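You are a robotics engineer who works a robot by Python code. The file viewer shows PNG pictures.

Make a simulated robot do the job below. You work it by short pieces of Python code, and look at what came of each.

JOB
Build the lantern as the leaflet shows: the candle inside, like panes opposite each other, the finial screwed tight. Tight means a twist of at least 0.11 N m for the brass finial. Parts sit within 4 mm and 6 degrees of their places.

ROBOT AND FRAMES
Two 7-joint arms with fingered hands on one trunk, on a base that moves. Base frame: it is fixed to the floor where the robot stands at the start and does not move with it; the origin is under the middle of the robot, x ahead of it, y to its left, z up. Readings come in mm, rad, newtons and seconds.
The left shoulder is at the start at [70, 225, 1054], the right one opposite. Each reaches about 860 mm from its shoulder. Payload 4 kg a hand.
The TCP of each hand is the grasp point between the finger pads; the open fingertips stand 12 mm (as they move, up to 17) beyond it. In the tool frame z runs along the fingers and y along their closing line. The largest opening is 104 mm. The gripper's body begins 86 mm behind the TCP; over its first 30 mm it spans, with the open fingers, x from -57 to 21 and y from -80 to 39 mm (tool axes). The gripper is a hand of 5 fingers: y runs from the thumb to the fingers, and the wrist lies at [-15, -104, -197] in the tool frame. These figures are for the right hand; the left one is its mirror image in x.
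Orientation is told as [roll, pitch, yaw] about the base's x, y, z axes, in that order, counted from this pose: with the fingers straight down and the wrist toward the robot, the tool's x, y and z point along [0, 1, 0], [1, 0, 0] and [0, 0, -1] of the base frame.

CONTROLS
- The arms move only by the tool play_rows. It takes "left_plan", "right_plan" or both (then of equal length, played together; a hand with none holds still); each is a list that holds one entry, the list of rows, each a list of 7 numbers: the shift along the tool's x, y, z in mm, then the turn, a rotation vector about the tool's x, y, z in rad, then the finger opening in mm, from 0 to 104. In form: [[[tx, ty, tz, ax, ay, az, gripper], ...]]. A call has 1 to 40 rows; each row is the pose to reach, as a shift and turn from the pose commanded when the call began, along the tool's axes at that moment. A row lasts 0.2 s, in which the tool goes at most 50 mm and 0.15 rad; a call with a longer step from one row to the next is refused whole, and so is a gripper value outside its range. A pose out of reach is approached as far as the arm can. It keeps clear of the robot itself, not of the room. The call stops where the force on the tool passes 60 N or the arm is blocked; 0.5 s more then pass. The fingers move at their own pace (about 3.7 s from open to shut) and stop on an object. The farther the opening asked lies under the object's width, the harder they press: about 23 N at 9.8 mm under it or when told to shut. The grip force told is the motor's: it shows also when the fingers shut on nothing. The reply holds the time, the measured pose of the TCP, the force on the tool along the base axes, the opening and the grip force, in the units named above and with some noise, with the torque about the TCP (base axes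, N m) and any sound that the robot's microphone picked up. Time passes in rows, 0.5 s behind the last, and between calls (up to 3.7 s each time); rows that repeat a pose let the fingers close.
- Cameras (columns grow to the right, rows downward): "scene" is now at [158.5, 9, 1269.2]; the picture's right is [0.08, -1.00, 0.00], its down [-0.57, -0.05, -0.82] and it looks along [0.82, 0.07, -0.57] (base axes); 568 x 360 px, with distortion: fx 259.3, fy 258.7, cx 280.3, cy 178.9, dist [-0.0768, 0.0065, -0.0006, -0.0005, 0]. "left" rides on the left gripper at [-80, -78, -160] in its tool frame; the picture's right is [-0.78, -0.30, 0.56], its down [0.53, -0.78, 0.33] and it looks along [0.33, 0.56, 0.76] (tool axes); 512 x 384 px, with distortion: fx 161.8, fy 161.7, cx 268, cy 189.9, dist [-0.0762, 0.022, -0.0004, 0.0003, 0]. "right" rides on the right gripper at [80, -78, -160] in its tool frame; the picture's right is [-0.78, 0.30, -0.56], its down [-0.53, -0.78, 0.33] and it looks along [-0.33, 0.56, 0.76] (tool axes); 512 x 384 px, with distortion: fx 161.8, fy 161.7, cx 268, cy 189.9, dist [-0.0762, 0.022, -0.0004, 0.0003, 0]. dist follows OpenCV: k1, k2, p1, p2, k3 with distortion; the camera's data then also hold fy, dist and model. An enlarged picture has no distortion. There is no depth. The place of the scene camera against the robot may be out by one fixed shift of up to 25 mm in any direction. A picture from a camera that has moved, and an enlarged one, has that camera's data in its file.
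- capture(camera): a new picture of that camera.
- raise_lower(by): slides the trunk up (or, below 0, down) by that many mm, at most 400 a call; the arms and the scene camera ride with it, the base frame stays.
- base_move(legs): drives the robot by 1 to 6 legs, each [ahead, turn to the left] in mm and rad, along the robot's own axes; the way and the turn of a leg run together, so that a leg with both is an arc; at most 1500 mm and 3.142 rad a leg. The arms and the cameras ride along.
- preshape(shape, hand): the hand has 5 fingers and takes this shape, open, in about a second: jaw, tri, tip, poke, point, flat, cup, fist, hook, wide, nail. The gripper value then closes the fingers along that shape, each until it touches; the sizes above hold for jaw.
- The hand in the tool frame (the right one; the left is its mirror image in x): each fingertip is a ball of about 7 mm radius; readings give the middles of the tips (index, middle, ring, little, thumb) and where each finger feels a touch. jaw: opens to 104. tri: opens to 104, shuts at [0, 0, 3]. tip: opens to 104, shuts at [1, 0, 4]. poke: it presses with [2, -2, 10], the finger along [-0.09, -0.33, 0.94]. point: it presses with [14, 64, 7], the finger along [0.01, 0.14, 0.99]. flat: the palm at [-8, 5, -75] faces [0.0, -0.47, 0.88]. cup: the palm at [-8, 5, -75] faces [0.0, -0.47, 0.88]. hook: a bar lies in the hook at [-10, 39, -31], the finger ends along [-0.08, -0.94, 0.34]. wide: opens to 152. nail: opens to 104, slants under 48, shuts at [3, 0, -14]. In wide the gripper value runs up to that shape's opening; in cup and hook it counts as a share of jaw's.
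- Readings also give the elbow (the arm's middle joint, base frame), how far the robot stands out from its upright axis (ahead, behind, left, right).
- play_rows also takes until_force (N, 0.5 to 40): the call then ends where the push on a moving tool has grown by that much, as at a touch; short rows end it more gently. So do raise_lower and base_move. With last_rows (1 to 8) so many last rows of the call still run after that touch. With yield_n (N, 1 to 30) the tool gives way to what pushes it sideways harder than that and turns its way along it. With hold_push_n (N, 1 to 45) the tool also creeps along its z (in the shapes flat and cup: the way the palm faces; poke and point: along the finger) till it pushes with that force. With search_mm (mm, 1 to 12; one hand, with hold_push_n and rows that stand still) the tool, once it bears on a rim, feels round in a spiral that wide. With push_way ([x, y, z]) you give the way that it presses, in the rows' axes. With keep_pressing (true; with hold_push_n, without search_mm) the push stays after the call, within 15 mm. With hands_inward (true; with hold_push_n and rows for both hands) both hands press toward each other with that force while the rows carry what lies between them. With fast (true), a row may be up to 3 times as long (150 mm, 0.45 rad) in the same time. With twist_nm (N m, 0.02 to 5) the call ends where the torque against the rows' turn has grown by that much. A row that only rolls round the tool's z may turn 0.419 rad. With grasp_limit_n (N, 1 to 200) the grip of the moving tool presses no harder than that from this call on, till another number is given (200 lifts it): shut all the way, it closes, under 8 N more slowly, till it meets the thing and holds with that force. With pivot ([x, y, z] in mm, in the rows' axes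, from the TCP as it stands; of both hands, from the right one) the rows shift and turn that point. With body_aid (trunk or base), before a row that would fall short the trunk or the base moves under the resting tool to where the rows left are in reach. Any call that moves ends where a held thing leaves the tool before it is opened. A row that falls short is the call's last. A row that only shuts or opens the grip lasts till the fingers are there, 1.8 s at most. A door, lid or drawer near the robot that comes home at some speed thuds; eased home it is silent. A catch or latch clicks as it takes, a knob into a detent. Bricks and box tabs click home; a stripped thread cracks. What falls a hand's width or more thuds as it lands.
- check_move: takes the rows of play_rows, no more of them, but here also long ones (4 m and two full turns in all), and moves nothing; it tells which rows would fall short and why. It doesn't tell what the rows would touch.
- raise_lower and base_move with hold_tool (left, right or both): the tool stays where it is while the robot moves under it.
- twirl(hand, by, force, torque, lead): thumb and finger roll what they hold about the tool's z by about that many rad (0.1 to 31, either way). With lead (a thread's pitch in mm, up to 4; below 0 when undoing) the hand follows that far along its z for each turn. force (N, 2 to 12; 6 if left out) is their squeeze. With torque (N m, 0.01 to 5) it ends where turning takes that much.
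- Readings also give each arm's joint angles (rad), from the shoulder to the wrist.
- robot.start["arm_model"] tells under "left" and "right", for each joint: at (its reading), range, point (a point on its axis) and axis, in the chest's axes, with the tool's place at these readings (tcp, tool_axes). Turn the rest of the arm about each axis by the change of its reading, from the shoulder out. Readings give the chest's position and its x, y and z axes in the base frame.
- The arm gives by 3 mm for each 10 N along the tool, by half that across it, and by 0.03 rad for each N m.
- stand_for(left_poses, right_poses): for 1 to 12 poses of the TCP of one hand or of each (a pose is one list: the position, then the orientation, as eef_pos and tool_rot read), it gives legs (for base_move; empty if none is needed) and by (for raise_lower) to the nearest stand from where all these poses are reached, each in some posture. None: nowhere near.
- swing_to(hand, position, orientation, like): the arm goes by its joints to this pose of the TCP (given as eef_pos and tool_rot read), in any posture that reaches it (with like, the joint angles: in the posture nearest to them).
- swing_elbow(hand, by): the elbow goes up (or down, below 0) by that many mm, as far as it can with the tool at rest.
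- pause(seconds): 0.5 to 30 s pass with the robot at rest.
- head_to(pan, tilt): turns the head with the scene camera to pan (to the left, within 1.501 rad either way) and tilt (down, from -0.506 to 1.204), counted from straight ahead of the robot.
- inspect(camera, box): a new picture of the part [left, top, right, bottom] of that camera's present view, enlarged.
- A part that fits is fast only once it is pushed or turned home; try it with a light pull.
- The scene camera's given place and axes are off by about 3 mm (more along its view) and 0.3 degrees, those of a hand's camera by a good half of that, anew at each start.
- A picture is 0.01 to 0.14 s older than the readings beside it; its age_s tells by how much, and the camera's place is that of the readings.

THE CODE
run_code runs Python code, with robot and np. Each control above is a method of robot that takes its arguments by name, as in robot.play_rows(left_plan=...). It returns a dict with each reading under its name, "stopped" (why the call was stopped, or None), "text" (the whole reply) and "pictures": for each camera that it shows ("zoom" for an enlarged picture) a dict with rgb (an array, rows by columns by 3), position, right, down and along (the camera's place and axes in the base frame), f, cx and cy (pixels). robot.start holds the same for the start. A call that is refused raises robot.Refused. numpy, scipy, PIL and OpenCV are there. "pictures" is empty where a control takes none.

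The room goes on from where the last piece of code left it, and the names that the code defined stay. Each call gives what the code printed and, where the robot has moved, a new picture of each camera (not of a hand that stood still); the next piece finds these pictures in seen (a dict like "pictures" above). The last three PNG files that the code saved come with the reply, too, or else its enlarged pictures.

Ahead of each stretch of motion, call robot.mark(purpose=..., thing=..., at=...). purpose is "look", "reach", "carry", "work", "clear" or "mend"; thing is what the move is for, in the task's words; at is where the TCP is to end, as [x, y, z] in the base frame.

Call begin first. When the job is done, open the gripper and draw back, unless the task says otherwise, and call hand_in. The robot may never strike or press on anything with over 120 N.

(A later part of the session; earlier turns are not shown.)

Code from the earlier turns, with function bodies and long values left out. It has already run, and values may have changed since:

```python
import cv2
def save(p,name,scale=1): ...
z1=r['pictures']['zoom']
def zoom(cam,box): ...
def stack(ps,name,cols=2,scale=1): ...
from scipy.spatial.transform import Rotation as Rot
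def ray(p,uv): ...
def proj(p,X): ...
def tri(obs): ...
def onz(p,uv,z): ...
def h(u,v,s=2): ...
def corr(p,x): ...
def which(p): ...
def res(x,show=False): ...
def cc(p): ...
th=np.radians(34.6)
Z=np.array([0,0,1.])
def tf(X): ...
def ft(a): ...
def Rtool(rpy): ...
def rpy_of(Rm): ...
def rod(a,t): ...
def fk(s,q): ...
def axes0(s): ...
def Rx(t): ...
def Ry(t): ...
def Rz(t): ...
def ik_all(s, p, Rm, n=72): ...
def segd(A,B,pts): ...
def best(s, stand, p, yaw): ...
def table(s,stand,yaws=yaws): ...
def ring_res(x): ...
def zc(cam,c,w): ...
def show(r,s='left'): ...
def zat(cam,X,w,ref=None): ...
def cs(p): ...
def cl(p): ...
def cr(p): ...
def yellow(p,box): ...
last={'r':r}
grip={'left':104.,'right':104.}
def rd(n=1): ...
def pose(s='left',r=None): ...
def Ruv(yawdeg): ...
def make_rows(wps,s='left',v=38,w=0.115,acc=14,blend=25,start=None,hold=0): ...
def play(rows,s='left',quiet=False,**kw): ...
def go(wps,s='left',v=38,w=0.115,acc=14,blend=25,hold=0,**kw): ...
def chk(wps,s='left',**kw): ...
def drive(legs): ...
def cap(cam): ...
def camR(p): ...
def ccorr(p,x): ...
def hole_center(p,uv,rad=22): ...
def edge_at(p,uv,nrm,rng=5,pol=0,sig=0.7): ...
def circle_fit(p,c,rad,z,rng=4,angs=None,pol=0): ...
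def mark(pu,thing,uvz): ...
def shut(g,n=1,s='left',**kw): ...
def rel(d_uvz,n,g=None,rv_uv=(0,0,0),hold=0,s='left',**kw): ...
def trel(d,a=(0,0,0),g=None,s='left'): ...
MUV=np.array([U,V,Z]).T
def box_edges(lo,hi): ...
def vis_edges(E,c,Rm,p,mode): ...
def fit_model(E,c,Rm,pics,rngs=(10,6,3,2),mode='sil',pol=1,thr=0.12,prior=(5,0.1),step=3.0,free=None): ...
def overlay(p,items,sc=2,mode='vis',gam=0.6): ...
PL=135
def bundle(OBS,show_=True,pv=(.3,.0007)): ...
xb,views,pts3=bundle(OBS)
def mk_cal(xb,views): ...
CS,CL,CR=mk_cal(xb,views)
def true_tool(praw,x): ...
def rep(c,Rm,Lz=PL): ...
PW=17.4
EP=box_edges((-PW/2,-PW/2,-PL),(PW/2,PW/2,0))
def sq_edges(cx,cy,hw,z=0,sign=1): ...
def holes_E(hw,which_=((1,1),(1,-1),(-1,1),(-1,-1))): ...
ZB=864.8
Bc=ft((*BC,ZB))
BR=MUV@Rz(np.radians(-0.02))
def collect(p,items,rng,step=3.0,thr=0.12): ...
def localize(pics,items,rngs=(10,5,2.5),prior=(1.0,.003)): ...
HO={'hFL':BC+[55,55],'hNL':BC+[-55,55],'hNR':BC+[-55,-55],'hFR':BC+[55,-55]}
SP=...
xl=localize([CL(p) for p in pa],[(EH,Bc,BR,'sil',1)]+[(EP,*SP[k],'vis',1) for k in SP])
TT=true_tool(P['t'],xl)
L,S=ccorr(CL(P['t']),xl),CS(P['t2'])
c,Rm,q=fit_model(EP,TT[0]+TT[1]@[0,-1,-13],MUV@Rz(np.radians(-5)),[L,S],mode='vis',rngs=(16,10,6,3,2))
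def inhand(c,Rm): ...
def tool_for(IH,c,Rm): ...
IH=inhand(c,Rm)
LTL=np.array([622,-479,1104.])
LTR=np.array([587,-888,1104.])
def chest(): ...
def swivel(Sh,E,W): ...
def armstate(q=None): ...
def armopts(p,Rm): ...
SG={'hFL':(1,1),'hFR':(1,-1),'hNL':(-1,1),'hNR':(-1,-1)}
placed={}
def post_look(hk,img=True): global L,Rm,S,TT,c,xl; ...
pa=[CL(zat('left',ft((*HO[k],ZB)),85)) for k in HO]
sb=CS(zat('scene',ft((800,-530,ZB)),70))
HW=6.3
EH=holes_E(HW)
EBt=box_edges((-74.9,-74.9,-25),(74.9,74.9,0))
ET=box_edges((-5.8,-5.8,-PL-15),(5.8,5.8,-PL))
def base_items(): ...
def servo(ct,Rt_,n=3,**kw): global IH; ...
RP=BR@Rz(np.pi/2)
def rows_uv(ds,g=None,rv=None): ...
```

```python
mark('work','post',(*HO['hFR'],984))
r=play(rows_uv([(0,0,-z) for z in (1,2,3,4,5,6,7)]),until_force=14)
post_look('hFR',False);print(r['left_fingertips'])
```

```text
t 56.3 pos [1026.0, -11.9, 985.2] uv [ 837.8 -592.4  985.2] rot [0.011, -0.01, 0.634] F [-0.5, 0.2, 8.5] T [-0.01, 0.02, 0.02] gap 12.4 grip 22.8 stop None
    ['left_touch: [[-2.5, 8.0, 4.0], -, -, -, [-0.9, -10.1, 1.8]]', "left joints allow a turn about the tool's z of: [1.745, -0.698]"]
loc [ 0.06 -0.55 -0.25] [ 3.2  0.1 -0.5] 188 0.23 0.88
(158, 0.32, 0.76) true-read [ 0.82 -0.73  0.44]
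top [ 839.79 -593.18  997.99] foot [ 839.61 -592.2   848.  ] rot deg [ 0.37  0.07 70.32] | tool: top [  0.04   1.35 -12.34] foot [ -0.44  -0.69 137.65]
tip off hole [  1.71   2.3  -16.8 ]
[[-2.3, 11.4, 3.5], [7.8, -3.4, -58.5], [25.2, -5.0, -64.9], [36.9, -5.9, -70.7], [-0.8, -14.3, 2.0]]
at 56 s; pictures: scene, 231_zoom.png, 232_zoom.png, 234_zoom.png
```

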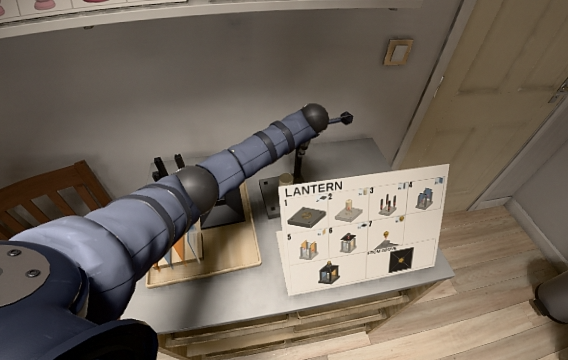

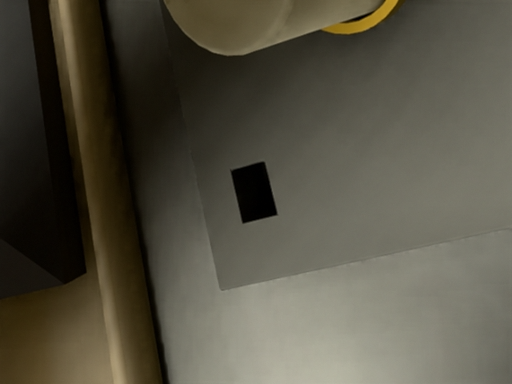

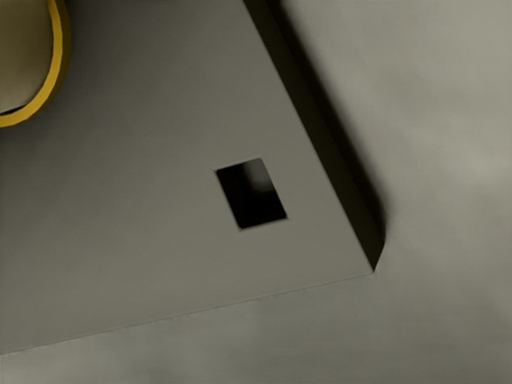

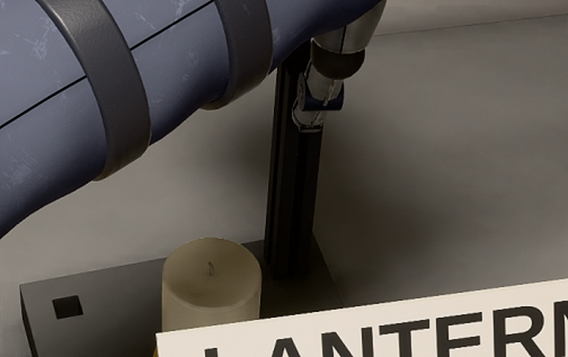

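```python
def fit_multi(E,inits,pics,**kw):
    out=[fit_model(E,c_,R_,pics,**kw) for c_,R_ in inits]
    return max(out,key=lambda o:o[2][0]*o[2][2])
def post_look(hk,img=True):
    global TT,xl,L,S,c,Rm,IH
    p0,Rs=pose();ref=cap('left')
    pa=[zat('left',p0-[0,0,45],100,ref)]+[zat('left',ft((*HO[k],ZB+(60 if k in placed else 0))),110 if k in placed else 85,ref) for k in HO if k!=hk]
    xl=localize([CL(p) for p in pa],base_items());TT=true_tool(pa[0],xl)
    L=ccorr(CL(pa[0]),xl);S=CS(zat('scene',p0-[0,0,60],80))
    c,Rm,q=fit_multi(EP,[(TT[0]+TT[1]@(IH[0]+[0,dy,0]),TT[1]@IH[1]) for dy in(-2,-1,0,1,2)],[L,S],mode='vis',rngs=(7,4,2),prior=(3,.03));print(q,'true-read',tf(TT[0]-p0).round(2));rep(c,Rm,PL+15)
    IH=inhand(c,Rm)
    print('tip off hole',(tf(c-Rm[:,2]*(PL+15))-np.r_[HO[hk],ZB]).round(2))
    stack([overlay(p,[(EP,c,Rm),(ET,c,Rm),(EH,Bc,BR),(EBt,Bc,BR)],1.5 if img else 0.8) for p in(L,S)],'a.png')
    return q
post_look('hFR',False)
r=play(rows_uv([(0,0,z) for z in (1,2,3,4,4,4)]))
post_look('hFR',False)
```

```text
loc [ 0.18 -0.52 -0.22] [ 3.2 -0.2 -0.3] 189 0.23 0.84
(299, 0.24, 0.93) true-read [ 0.8  -0.75  0.38]
top [ 838.24 -595.18  999.95] foot [ 837.97 -594.34  849.95] rot deg [ 0.32  0.1  89.57] | tool: top [ -1.87  -0.22 -14.4 ] foot [ -2.53  -2.36 135.59]
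tip off hole [  0.07   0.16 -14.85]
t 57.6 pos [1025.8, -11.5, 985.5] uv [ 837.8 -592.   985.5] rot [0.015, -0.007, 0.634] F [-0.8, 1.3, 5.2] T [0.01, 0.0, 0.02] gap 12.4 grip 22.7 stop None
    ['left_mean force: [-0.47, 0.21, 4.93]', 'left_touch: [[-1.5, 8.0, 4.8], -, -, -, [-1.3, -9.8, 2.1]]', "left joints allow a turn about the tool's z of: [1.745, -0.698]"]
loc [ 0.17 -0.44 -0.34] [ 0.3  1.1 -0.9] 189 0.23 0.85
(297, 0.24, 0.93) true-read [ 0.11 -0.71  0.18]
top [ 838.21 -594.71  999.99] foot [ 838.18 -594.33  849.99] rot deg [ 0.14  0.01 89.4 ] | tool: top [ -1.86   0.3  -14.34] foot [ -3.5   -0.76 135.65]
tip off hole [  0.28   0.17 -14.81]
at 58 s; pictures: scene, a.png
```

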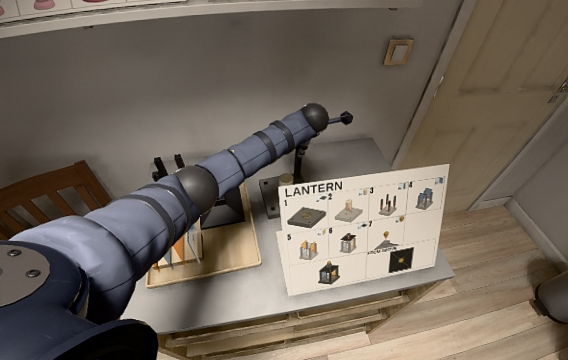

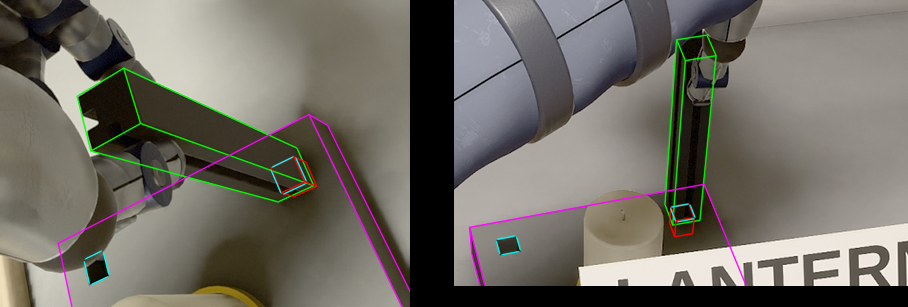

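```python
r=play(rows_uv([(0,0,z) for z in (1,2,3,4,4,4)]))
post_look('hFR',False)
```

```text
t 58.9 pos [1026.5, -11.7, 985.3] uv [ 838.3 -592.5  985.3] rot [0.019, -0.006, 0.632] F [-0.2, 0.6, -0.8] T [0.02, 0.01, 0.0] gap 12.4 grip 23.4 stop None
    ['left_mean force: [0.05, -0.06, 0.09]', 'left_touch: [[-2.5, 7.7, 3.6], -, -, -, [-0.6, -10.3, 1.9]]', "left joints allow a turn about the tool's z of: [1.92, -0.698]"]
loc [ 0.04 -0.19 -0.  ] [-0.7  1.1 -0.4] 186 0.23 0.84
(297, 0.21, 0.92) true-read [-0.04 -0.25 -0.11]
top [ 838.27 -595.04 1000.16] foot [ 837.92 -594.7   850.16] rot deg [ 0.13  0.14 89.34] | tool: top [ -2.     0.02 -15.01] foot [ -4.37  -1.07 134.97]
tip off hole [  0.02  -0.2  -14.64]
at 59 s; pictures: scene, a.png
```

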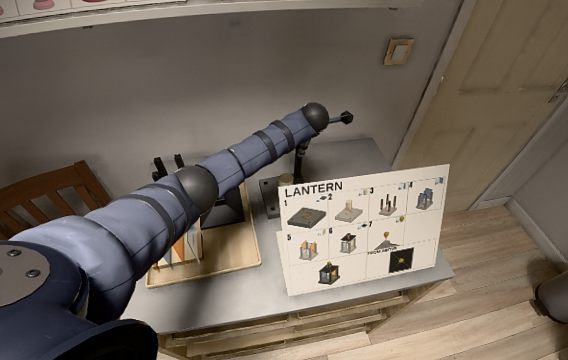

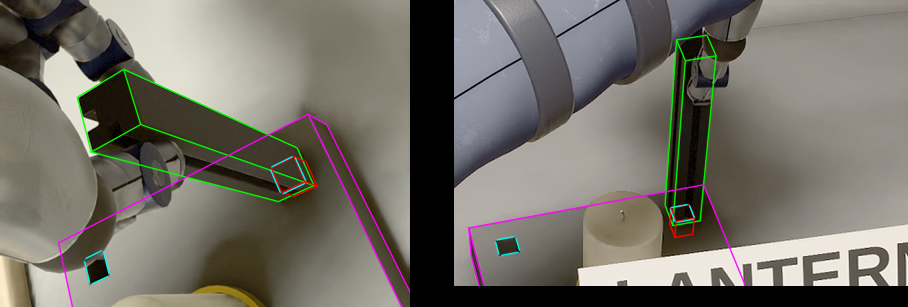

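```python
r=play(rows_uv([(0,0,z) for z in (1,2,3,3,3)]))
post_look('hFR',False)
```

```text
t 60.0 pos [1026.6, -12.5, 989.7] uv [ 837.9 -593.2  989.7] rot [0.017, -0.006, 0.632] F [-0.1, -0.1, -0.3] T [-0.04, 0.04, 0.0] gap 12.4 grip 22.7 stop None
    ['left_mean force: [-0.16, -0.26, -0.1]', 'left_touch: [[-2.1, 8.0, 4.1], -, -, -, [-1.5, -9.7, 1.8]]', "left joints allow a turn about the tool's z of: [1.92, -0.698]"]
loc [-0.02  1.08  0.06] [2.8 1.6 0. ] 195 0.23 0.84
(292, 0.24, 0.92) true-read [-0.42  0.12 -0.45]
top [ 838.69 -594.26 1003.26] foot [ 838.1  -594.55  853.26] rot deg [-0.11  0.22 89.36] | tool: top [ -0.96   1.25 -14.02] foot [ -3.49  -0.44 135.95]
tip off hole [  0.2   -0.05 -11.54]
at 60 s; pictures: scene, a.png
```

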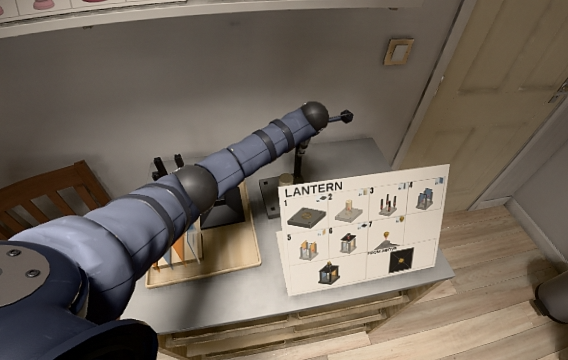

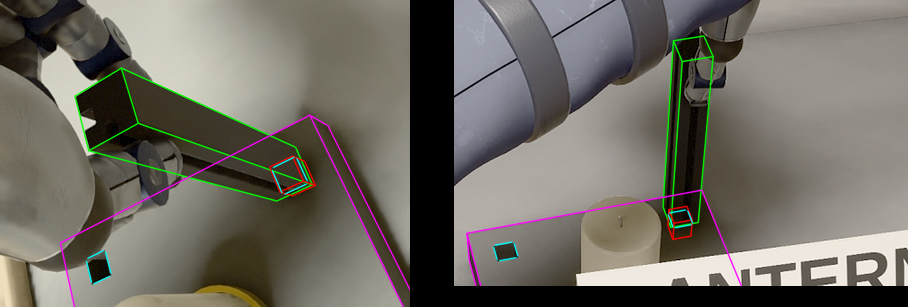

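```python
r=play(rows_uv([(0,0,-z) for z in np.arange(2,26,2)]),until_force=24)
post_look('hFR',False);print(r['left_fingertips'])
```

```text
t 62.9 pos [1026.8, -13.7, 972.4] uv [ 837.4 -594.3  972.4] rot [0.01, -0.013, 0.635] F [0.2, -0.2, 11.3] T [0.02, -0.03, -0.03] gap 12.3 grip 23.0 stop None
    ['left_touch: [[-1.2, 7.8, 2.7], [8.3, 9.0, -28.2], -, -, [0.1, -10.0, 2.1]]', "left joints allow a turn about the tool's z of: [1.745, -0.698]"]
loc [0.22 0.62 0.28] [ 1.3  0.3 -1.6] 177 0.24 0.82
(267, 0.3, 0.91) true-read [-0.19  0.05 -0.56]
top [ 837.7  -594.54  987.52] foot [ 837.6  -594.55  837.52] rot deg [-0.01  0.04 89.37] | tool: top [ -0.13   0.69 -15.67] foot [ -1.42  -1.57 134.31]
tip off hole [ -0.3   -0.05 -27.28]
[[-0.7, 12.0, 4.2], [7.9, -1.9, -58.7], [25.2, -5.0, -64.9], [36.9, -5.9, -70.7], [0.2, -14.2, 1.9]]
at 63 s; pictures: scene, right, left, a.png
```

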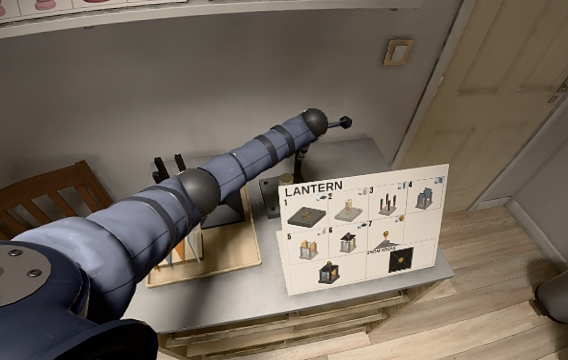

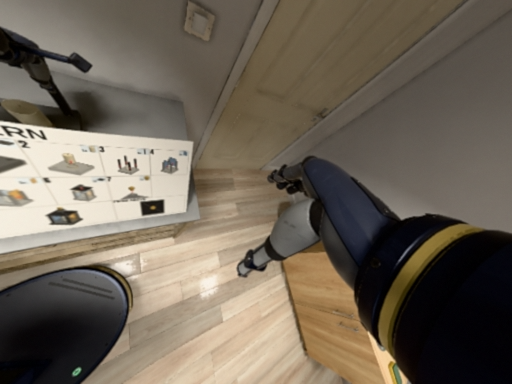

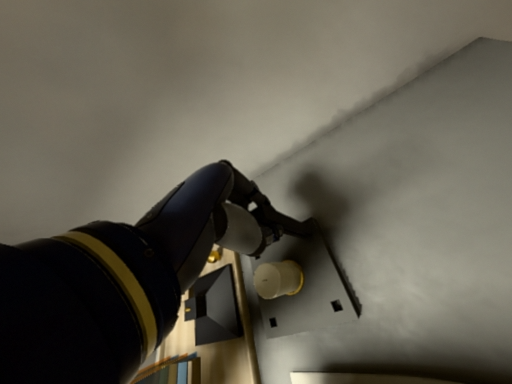

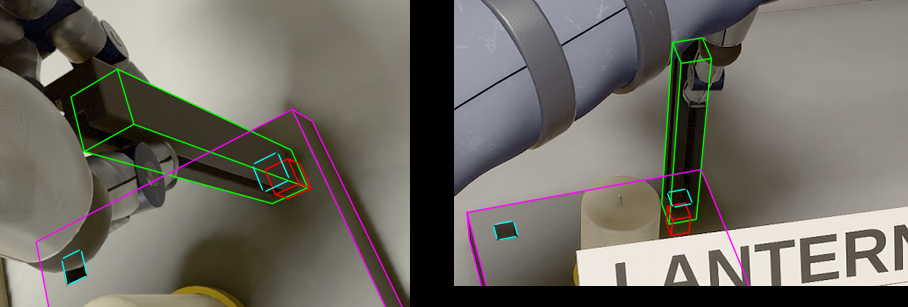

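```python
def skew(a): return np.array([[0,-a[2],a[1]],[a[2],0,-a[0]],[-a[1],a[0],0]])
class KF:
    def __init__(s,p,Rm): s.p=np.array(p,float);s.R=Rm;s.P=np.diag([1.2**2]*3+[.004**2]*3)
    def pred(s,d,a,stopped=False):
        w=s.R@np.array(d,float);F=np.eye(6);F[:3,3:]=-skew(w)
        s.p=s.p+w;s.R=s.R@Rot.from_rotvec(a).as_matrix();s.P=F@s.P@F.T+np.diag([.2**2]*3+[.0003**2]*3)
        if stopped: s.P[:3,:3]+=np.outer(w,w)+np.eye(3);wa=s.R@np.array(a);s.P[3:,3:]+=np.outer(wa,wa)
    def upd(s,p,Rm,F=(0,0,0)):
        f=np.linalg.norm(F);p=np.array(p,float)-(np.array(F)*[.3,.3,.7] if f>2.5 else 0)
        y=np.r_[p-s.p,Rot.from_matrix(Rm@s.R.T).as_rotvec()];k=1+(f/3 if f>2.5 else 0)
        K=s.P@np.linalg.inv(s.P+np.diag([(1.2*k)**2]*3+[(.004*k)**2]*3));dx=K@y
        s.p=s.p+dx[:3];s.R=Rot.from_rotvec(dx[3:]).as_matrix()@s.R;s.P=(np.eye(6)-K)@s.P;return y
hist=[ # start reading, target (uv pos, rpy) or tool delta, reading after, stopped
(([765.7,36.1,1174.6],[.003,.004,-.839]),((616.5,-382.2,895),[0,0,th-np.radians(85)]),([723.5,35.7,895.9],[0,-.003,-.882]),0),
(None,((783.6,-539.8,933),[0,0,th-np.pi/2]),([951.5,.8,932.],[-.003,0,-.965]),0),
(None,((783.7,-540,913),[-.003,0,-.965]),([952.1,-.7,915.],[-.003,-.002,-.965]),1),
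(None,((834,-229.3,1018),[0,0,th-np.radians(90.8)]),([817.7,283.8,1020.1],[.004,.002,-.982]),0),
(None,((833.2,-229.5,984),[0,0,th-np.radians(90.8)]),([815.6,285.2,982.8],[-.006,.004,-.981]),0),
(None,((833.2,-229.5,1022),[0,0,th-np.radians(90.8)]),([816.8,284.3,1022.6],[.007,.005,-.982]),0),
(None,[-2.2,0,37.5,0,0,.025],([815.2,283.2,985.2],[.005,.001,-.999]),0),
(None,((831.8,-229.8,1070.2),[.005,.001,-.999]),([813.3,282.7,1070.1],[.004,-.004,-1.009]),0),
(None,((837.73,-594.25,1007.37),[.008,-.007,.667]),([1031.4,-11.8,1005.9],[.011,-.004,.675]),0),
(None,[2.39,-2.6,3.76,.001,.006,.037],([1024.5,-11.6,1002.6],[.017,-.005,.632]),0),
(None,((836.7,-592.4,984.6),[.017,-.005,.632]),([1026.8,-12.6,985.4],[.017,-.005,.632]),0),
(None,((838,-593.4,989.4),[.017,-.005,.632]),([1026.6,-12.5,989.7],[.017,-.006,.632]),0)]
m=hist[0][0];kf=KF(m[0],Rtool(m[1]))
for _,t,m2,stp in hist:
    Rs=Rtool(m[1])
    d,a=(t[:3],t[3:]) if len(t)==6 else (Rs.T@(ft(t[0])-m[0]),Rot.from_matrix(Rs.T@Rtool(t[1])).as_rotvec())
    kf.pred(d,a,stp);y=kf.upd(m2[0],Rtool(m2[1]));print(y[:3].round(1),(y[3:]*1e3).round(1));m=m2
kf.pred(Rtool(m[1]).T@[0,0,-24],[0,0,0]);print(tf(kf.p),rpy_of(kf.R))
_play=play
def play(rows,s='left',quiet=False,**kw):
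    r=_play(rows,s,quiet,**kw)
    if s=='left':
        if np.abs(rows[-1][:6]).max()>0 or kw.get('hold_push_n'):
            kf.pred(rows[-1][:3],rows[-1][3:6],r['stopped'] is not None)
            if kw.get('hold_push_n') or kw.get('yield_n'): kf.P[:3,:3]+=np.eye(3)*100
            y=kf.upd(*pose(),r['left_contact_force'])
            if np.abs(y[:3]).max()>2.5 or np.abs(y[3:]).max()>.012: print('    innov',y.round(3))
    return r
def go(wps,s='left',v=38,w=0.115,acc=14,blend=25,hold=0,**kw):
    return play(make_rows(wps,s,v,w,acc,blend,start=(kf.p,kf.R) if s=='left' else None,hold=hold),s,**kw)
```

```text
[-1.   0.2  0.9] [-2.3 -1.9 -2.4]
[-0.6  0.2 -0.1] [-3.2  0.6  0.8]
[-0.  -1.1  2. ] [-3.9 -0.8  0.5]
[ 0.8 -1.3  1.2] [ 1.  -2.9 -0.6]
[-0.   0.1 -0.7] [ 0.3  4.7 -0.4]
[0.8 0.2 0.1] [ 8.5  1.  -1.5]
[0.7 0.3 0.1] [2.8 0.2 6.8]
[-1.3 -0.5 -0. ] [-2.3 -1.7 -3.9]
[ 2.4  0.4 -0.6] [-1.6  2.8  4.4]
[-1.6  0.   0.1] [-0.1  0.3 -2.5]
[ 0.4 -0.   0.8] [-0.1  0.3 -2.1]
[0.2 0.1 1. ] [ 0.6 -0.5 -2. ]
[ 837.706 -593.215  964.899] [ 0.017 -0.005  0.634]
at 63 s; pictures: none, as the robot has not moved
```

```python
mark('clear','post',(*HO['hFR'],1035))
r=play(rows_uv([(0,0,3.5),(0,0,7)])+rows_uv([(0,0,7)]*2,g=32))
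placed['hFR']=(ft((*HO['hFR'],ZB+PL)),BR@Rz(np.pi/2))
def grasp_pose(k,yaw):
    c_,R_=SP[k];ya=np.degrees(Rot.from_matrix(MUV.T@R_).as_euler('zyx'))[0]
    Rt=Ruv(yaw+np.clip(ya,-2,2));return c_-R_[:,2]*14+Rt@[0.6,0.5,0],Rt
def reach_post(k,yaw):
    global TT
    pg,Rg=grasp_pose(k,yaw);mark('reach','post',tf(pg))
    up=kf.p.copy();up[2]=1045
    r=go([(up,None,32),(pg+[0,0,62],Rg,31),(pg,None,31)],blend=25,acc=10);armstate()
    p=CL(zat('left',pg-[0,0,35],110));c1,R1,q=fit_multi(EP,[(SP[k][0]+ft(d),SP[k][1]) for d in[(0,0,0),(1.5,0,0),(-1.5,0,0),(0,1.5,0),(0,-1.5,0)]],[p],mode='vis',rngs=(7,4,2),free=[2,2,2,.004,.004,.02]);TT=pose();print(q);rep(c1,R1)
    stack([overlay(p,[(EP,c1,R1)],1.2)],'a.png',1)
    return TT[1].T@(c1-TT[0])
if r['left_finger_gap']>28: off=reach_post('NL',0)
```

```text
t 65.0 pos [1026.7, -13.3, 978.1] uv [ 837.6 -594.   978.1] rot [0.013, -0.014, 0.63] F [-2.4, -2.4, 10.3] T [0.13, -0.06, 0.02] gap 34.7 grip 0.0 stop None
    ['left_mean force: [-0.93, -0.71, 8.58]', 'left_touch: [-, [9.8, 3.7, -23.0], -, -, -]', "left joints allow a turn about the tool's z of: [1.745, -0.698]"]
t 69.4 pos [782.8, 334.0, 983.4] uv [ 834.  -169.6  983.4] rot [-0.003, 0.002, 0.586] F [-0.7, 0.0, 0.2] T [0.02, 0.05, 0.01] gap 32.2 grip 0.0 stop None
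    ["left joints allow a turn about the tool's z of: [1.745, -2.443]"]
q [-0.021  1.73  -0.714  1.784  0.632 -0.599  1.635] swivel 127 elbow [ 572.   13. 1393.] leaf 352 shelf 232 chest [ 298.  -199.2 1353.5]
(155, 0.18, 0.94)
top [ 832.17 -168.28  998.83] foot [ 832.34 -168.    863.83] rot deg [ 0.12 -0.07 -1.94] | tool: top [  1.22  -1.89 -15.43] foot [  1.91  -1.46 119.56]
at 69 s; pictures: scene, right, left, a.png
```

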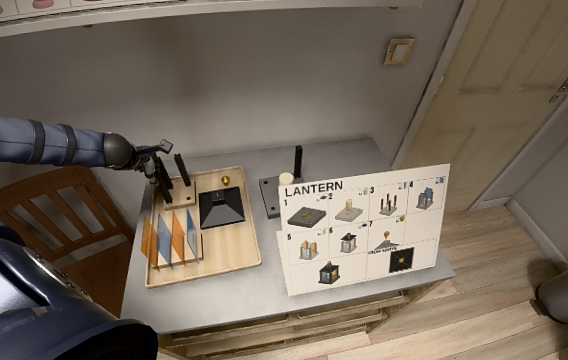

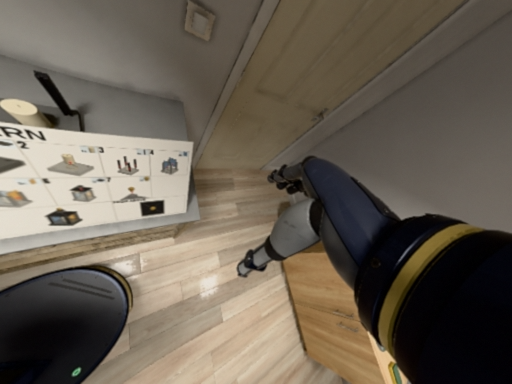

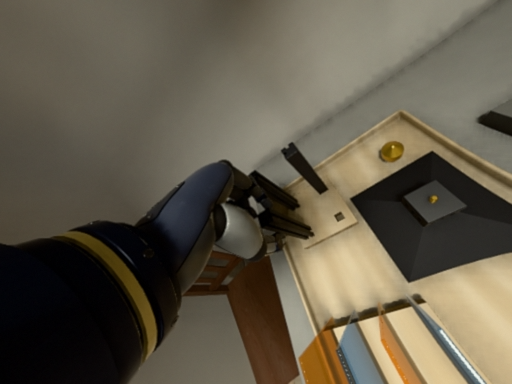

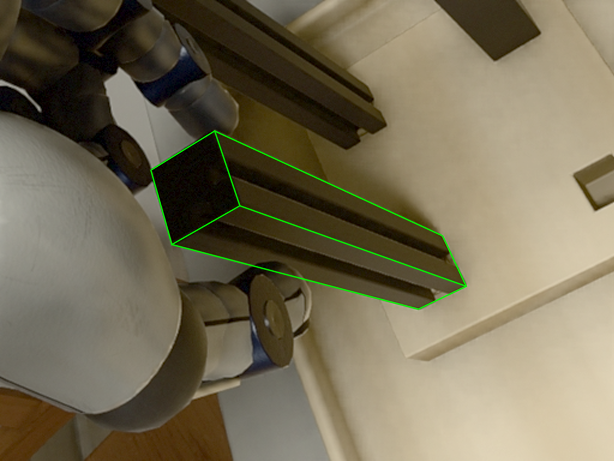

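```python
def scene_check():
    sb=CS(zat('scene',ft((800,-530,925)),125));sb2=CS(zat('scene',ft((790,-510,ZB)),80))
    c_,R_,q=fit_model(holes_E(HW,[SG[k] for k in SG if k not in placed and k!='hNR'])+EBt,Bc,BR,[sb2],mode='vis',pol=0,rngs=(5,3,2),step=2,free=[3,3,.01,1e-4,1e-4,.02])
    print('base shift',tf(c_-Bc).round(2),np.degrees(Rot.from_matrix(R_@BR.T).as_rotvec()).round(2),q)
    it=[(EBt,c_,R_)]
    for k in placed:
        c1,R1,q=fit_model(box_edges((-PW/2,-PW/2,0),(PW/2,PW/2,PL)),ft((*HO[k],ZB)),placed[k][1],[sb],mode='vis',rngs=(6,3,2),free=[.3,.3,.02,.03,.03,.01])
        print(k,'top off',(tf(c1+R1[:,2]*PL)[:2]-HO[k]).round(2),q);it.append((EP,c1+R1[:,2]*PL,R1))
    stack([overlay(sb,it,1.5)],'b.png',1)
scene_check()
def pinch_post(k,off,quarter):
    global IH,TT
    d=[float(np.clip(off[0]+0.3,-3,3)),float(np.clip(off[1]+0.8,-3,3)),0,0,0,0]
    r=play([[d[0]/2,d[1]/2,0,0,0,0,27.],d+[20.],d+[0.],d+[0.]],grasp_limit_n=23);print(r['left_fingertips'])
    tc=[t for t in r['left_touch'] if t is not None]
    ok=len(tc)==2 and abs(r['left_torque'][2])<0.09
    TT=pose();p=CL(zat('left',TT[0]-[0,0,35],110))
    c1,R1,q=fit_multi(EP,[(SP[k][0]+ft(d),SP[k][1]) for d in[(0,0,0),(1.5,0,0),(-1.5,0,0),(0,1.5,0),(0,-1.5,0)]],[p],mode='vis',rngs=(7,4,2),free=[2,2,2,.01,.01,.05]);print(q);rep(c1,R1)
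    IH=inhand(c1,R1);return ok
def carry_post(hk,RP,via=[],zc_=1066):
    pt,Rt=tool_for(IH,ft((*HO[hk],ZB+PL)),RP);mark('carry','post',tf(pt))
    up=kf.p.copy();up[2]=zc_;ov=pt.copy();ov[2]=zc_
    r=go([(up,None,None)]+via+[(ov,Rt,None),(pt+[0,0,21],None,None)],blend=30,acc=8);armstate();return r
if pinch_post('NL',off,0):
    RP=BR;r=carry_post('hFL',RP);post_look('hFL')
```

```text
base shift [ 0.05 -0.18  0.  ] [-0.   -0.    0.02] (317, 0.01, 0.92)
hFR top off [-0.13  1.11] (162, 0.19, 0.68)
t 71.5 pos [780.0, 335.3, 983.7] uv [ 832.4 -166.9  983.7] rot [-0.005, 0.002, 0.586] F [0.6, -0.3, -0.2] T [0.0, -0.03, -0.03] gap 14.7 grip 22.4 stop None
    ['left_mean force: [0.16, -0.32, -0.07]', 'left_touch: [[-0.6, 8.7, 2.8], -, -, -, [-0.3, -8.5, 2.6]]', "left joints allow a turn about the tool's z of: [1.745, -2.443]"]
[[-1.1, 13.2, 3.0], [7.9, -4.6, -54.9], [24.2, -6.9, -62.1], [36.3, -7.1, -67.1], [0.2, -12.5, 2.1]]
(156, 0.19, 0.95)
top [ 833.38 -167.61  999.45] foot [ 832.61 -167.68  864.45] rot deg [-0.03  0.33 -5.59] | tool: top [ -0.76   0.92 -15.74] foot [ -0.16   0.42 119.25]
t 76.0 pos [964.4, 78.1, 1005.6] uv [ 838.2 -483.3 1005.6] rot [-0.008, -0.004, 0.678] F [0.3, -0.5, 0.5] T [0.0, -0.02, -0.03] gap 14.7 grip 22.8 stop None
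    ['left_touch: [[-1.2, 10.1, 3.0], -, -, -, [-1.5, -7.7, 2.6]]', "left joints allow a turn about the tool's z of: [2.443, -1.571]"]
q [ 0.663  0.641 -0.585  1.494  0.237 -1.538  1.189] swivel 50 elbow [ 597. -199. 1151.] leaf 134 shelf 211 chest [ 297.2 -197.1 1354.8]
loc [-0.14 -0.57  0.65] [ 0.4  2.2 -0.3] 218 0.38 0.84
(299, 0.26, 0.94) true-read [ 0.81 -0.3  -0.44]
top [ 840.01 -485.   1020.24] foot [ 835.16 -486.13  870.32] rot deg [-0.43  1.85  1.75] | tool: top [ -1.58   0.96 -15.06] foot [ -0.85  -4.44 134.84]
tip off hole [-2.74 -1.63  5.52]
at 76 s; pictures: scene, left, b.png, a.png
```

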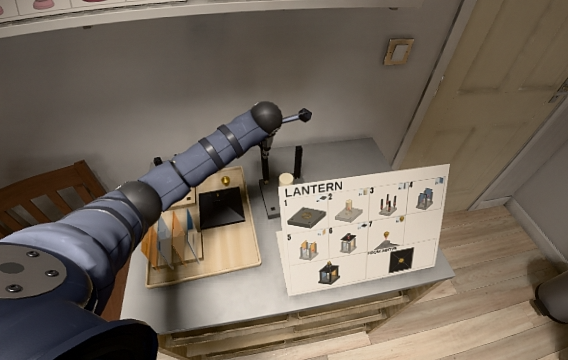

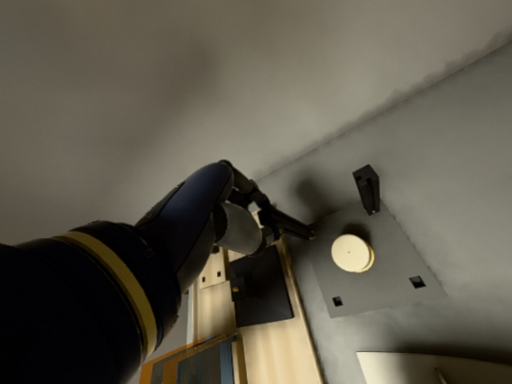

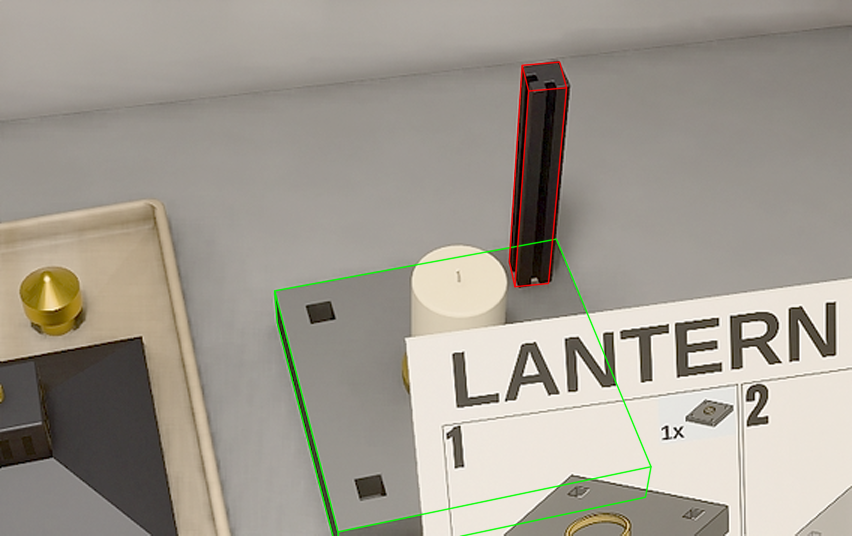

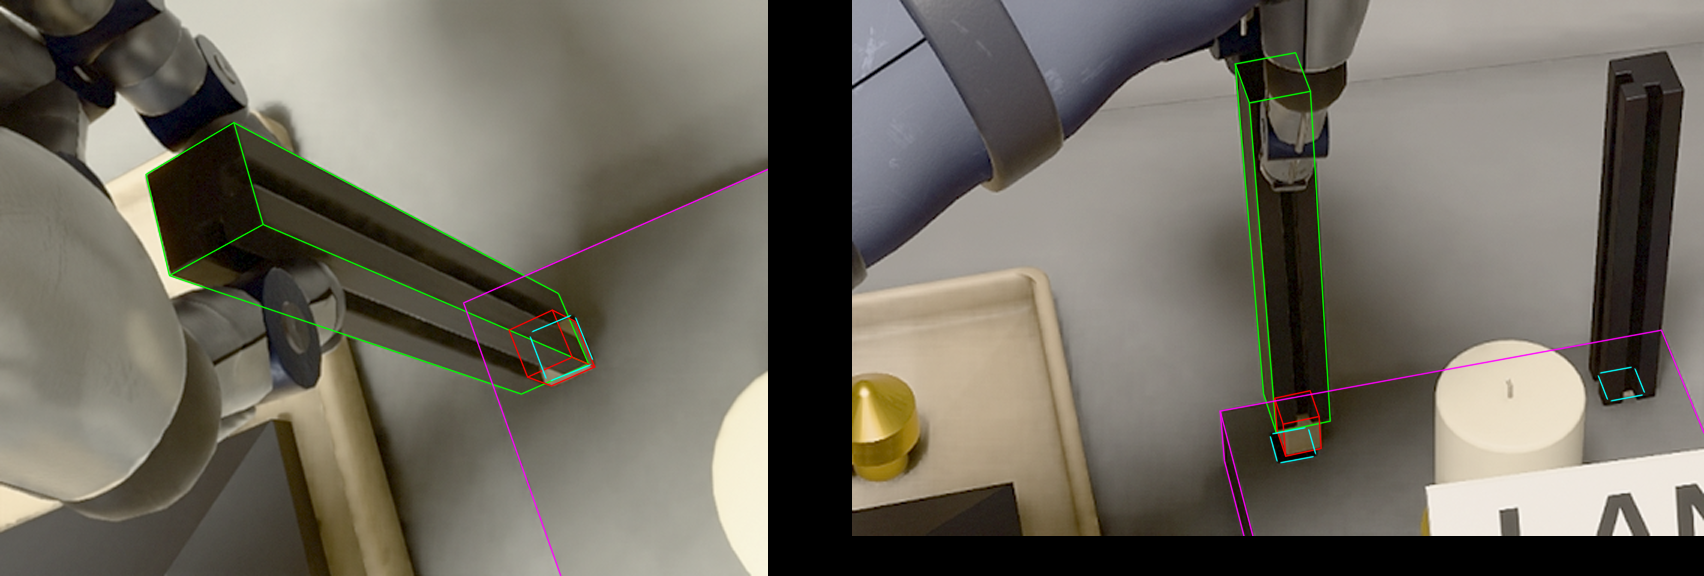

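```python
def insert_post(hk):
    e=tf(c-Rm[:,2]*(PL+15))-np.r_[HO[hk],ZB];dz=e[2]+15
    zs=[0.4]+list(np.arange(2,dz+2,2.5))+[dz+3]
    r=play(rows_uv([(-e[0]*.9,-e[1]*.9,-z) for z in zs]),until_force=5)
    post_look(hk);return r
def tip_err(hk): return tf(c-Rm[:,2]*(PL+15))-np.r_[HO[hk],ZB]
r=servo(ft((*HO['hFL'],ZB+PL+17.5)),RP)
q=post_look('hFL')
e=tip_err('hFL')
if q[2]>0.85 and np.abs(e[:2]).max()<1.8 and e[2]>0.7: insert_post('hFL')
```

```text
servo [ 0.77 -1.53  2.94] [-0.033  0.005  0.031]
t 77.0 pos [961.9, 76.9, 1002.6] uv [ 835.4 -482.9 1002.6] rot [0.0, -0.037, 0.649] F [0.8, 0.9, -0.3] T [-0.02, 0.0, 0.0] gap 14.6 grip 22.8 stop None
    ['left_touch: [[-0.7, 10.0, 4.4], -, -, -, [-0.5, -8.2, 1.7]]', "left joints allow a turn about the tool's z of: [2.443, -1.571]"]
loc [ 0.47 -1.14  1.47] [ 2.7  0.1 -1. ] 220 0.42 0.83
(300, 0.32, 0.91) true-read [ 2.08 -0.68 -0.83]
top [ 837.32 -484.9  1017.28] foot [ 837.41 -485.51  867.28] rot deg [-0.24 -0.03 -1.8 ] | tool: top [ -1.32   0.35 -15.51] foot [ -1.73  -5.5  134.37]
tip off hole [-0.49 -1.01  2.48]
t 79.3 pos [962.5, 77.6, 984.5] uv [ 836.3 -482.7  984.5] rot [-0.001, -0.038, 0.652] F [0.4, 0.0, 3.5] T [-0.04, 0.01, 0.0] gap 14.7 grip 23.2 stop None
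    ['left_touch: [[-1.2, 9.9, 3.2], -, -, -, [-0.6, -7.9, 2.4]]', "left joints allow a turn about the tool's z of: [2.443, -1.571]"]
loc [ 0.47 -0.79 -0.42] [ 0.9 -0.1 -0.5] 205 0.43 0.84
(299, 0.35, 0.95) true-read [ 0.42 -0.98  0.38]
top [ 837.91 -483.27  999.76] foot [ 838.26 -484.4   849.76] rot deg [-0.43 -0.13 -1.77] | tool: top [  0.31   1.75 -14.82] foot [ -0.63  -3.79 135.07]
tip off hole [  0.36   0.1  -15.04]
at 79 s; pictures: scene, left, a.png
```

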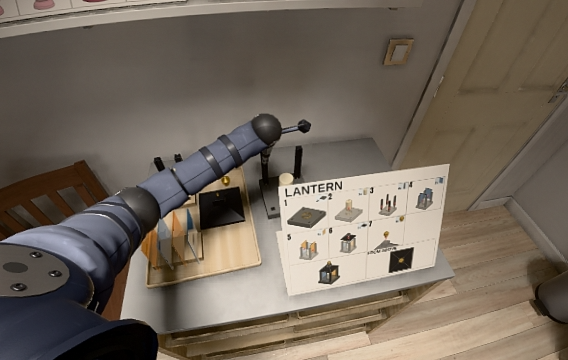

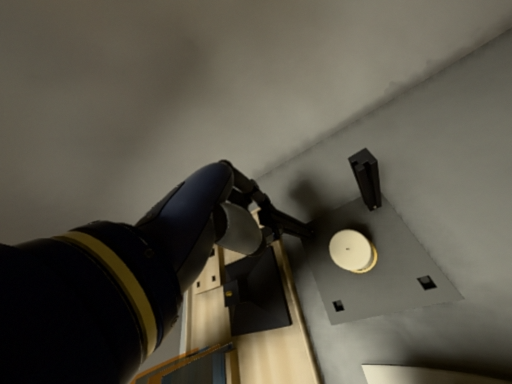

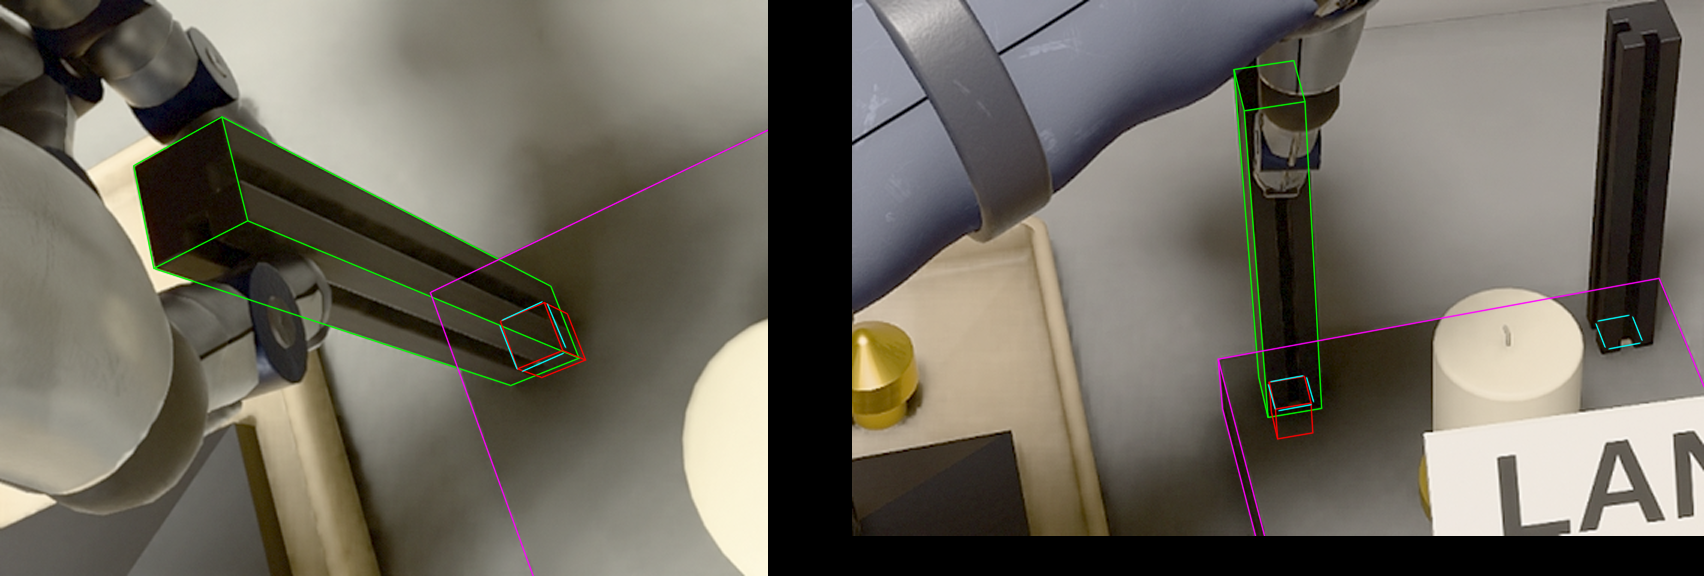

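```python
def CS0(p):
    j=views.index('s0');q=ccorr(p,xb[:6]+xb[21+6*j:27+6*j]);q['position']=q['position']+xb[18:21];return q
sl=CS(zat('scene',ft(LTL),95));sr=CS(zat('scene',ft(LTR),95))
cp,cR=chest();_,_,pts_=fk('left',np.array(last['r']['left_joint angles']));pts_=pts_@cR.T+cp
sw=CS(zat('scene',pts_[5],130))
def ring3(cen,ax,rad,n=40):
    a=np.cross(ax,Z);a/=np.linalg.norm(a);b=np.cross(ax,a);return np.array([cen+rad*(a*np.cos(t)+b*np.sin(t)) for t in np.linspace(0,2*np.pi,n)])
im=overlay(sw,[],1.5)
def poly(im,p,X,sc,col): cv2.polylines(im,[((proj(p,X)+.5)*sc-.5).astype(np.int32)],False,col,1,cv2.LINE_AA)
vd=pts_[5]-sw['position'];vd/=np.linalg.norm(vd);poly(im,sw,ring3(pts_[5],vd,35),1.5,(0,255,0))
fa=pts_[3]-pts_[5];fa/=np.linalg.norm(fa)
for t in(60,120,200): poly(im,sw,ring3(pts_[5]+fa*t,fa,35),1.5,(255,0,0))
stack([im],'b.png',1)
lf=CL(cap('left'));p0,Rs=pose();ax=Rs@[0,.6018,.7986];W_=p0+Rs@[15,-104.5,-197.1]
im=overlay(lf,[],2)
for t in(20,50,80): poly(im,lf,ring3(W_+ax*t,ax,32),2,(0,255,0))
stack([im],'c.png',1)
stack([sl,sr,cv2.resize(z1['rgb'][30:90,95:190],None,fx=6,fy=6,interpolation=cv2.INTER_CUBIC),cv2.resize(z1['rgb'][0:60,350:445],None,fx=6,fy=6,interpolation=cv2.INTER_CUBIC)],'a.png')
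```

```text
code48:10: RuntimeWarning: invalid value encountered in cast
  def poly(im,p,X,sc,col): cv2.polylines(im,[((proj(p,X)+.5)*sc-.5).astype(np.int32)],False,col,1,cv2.LINE_AA)
at 79 s; pictures: b.png, c.png, a.png
```

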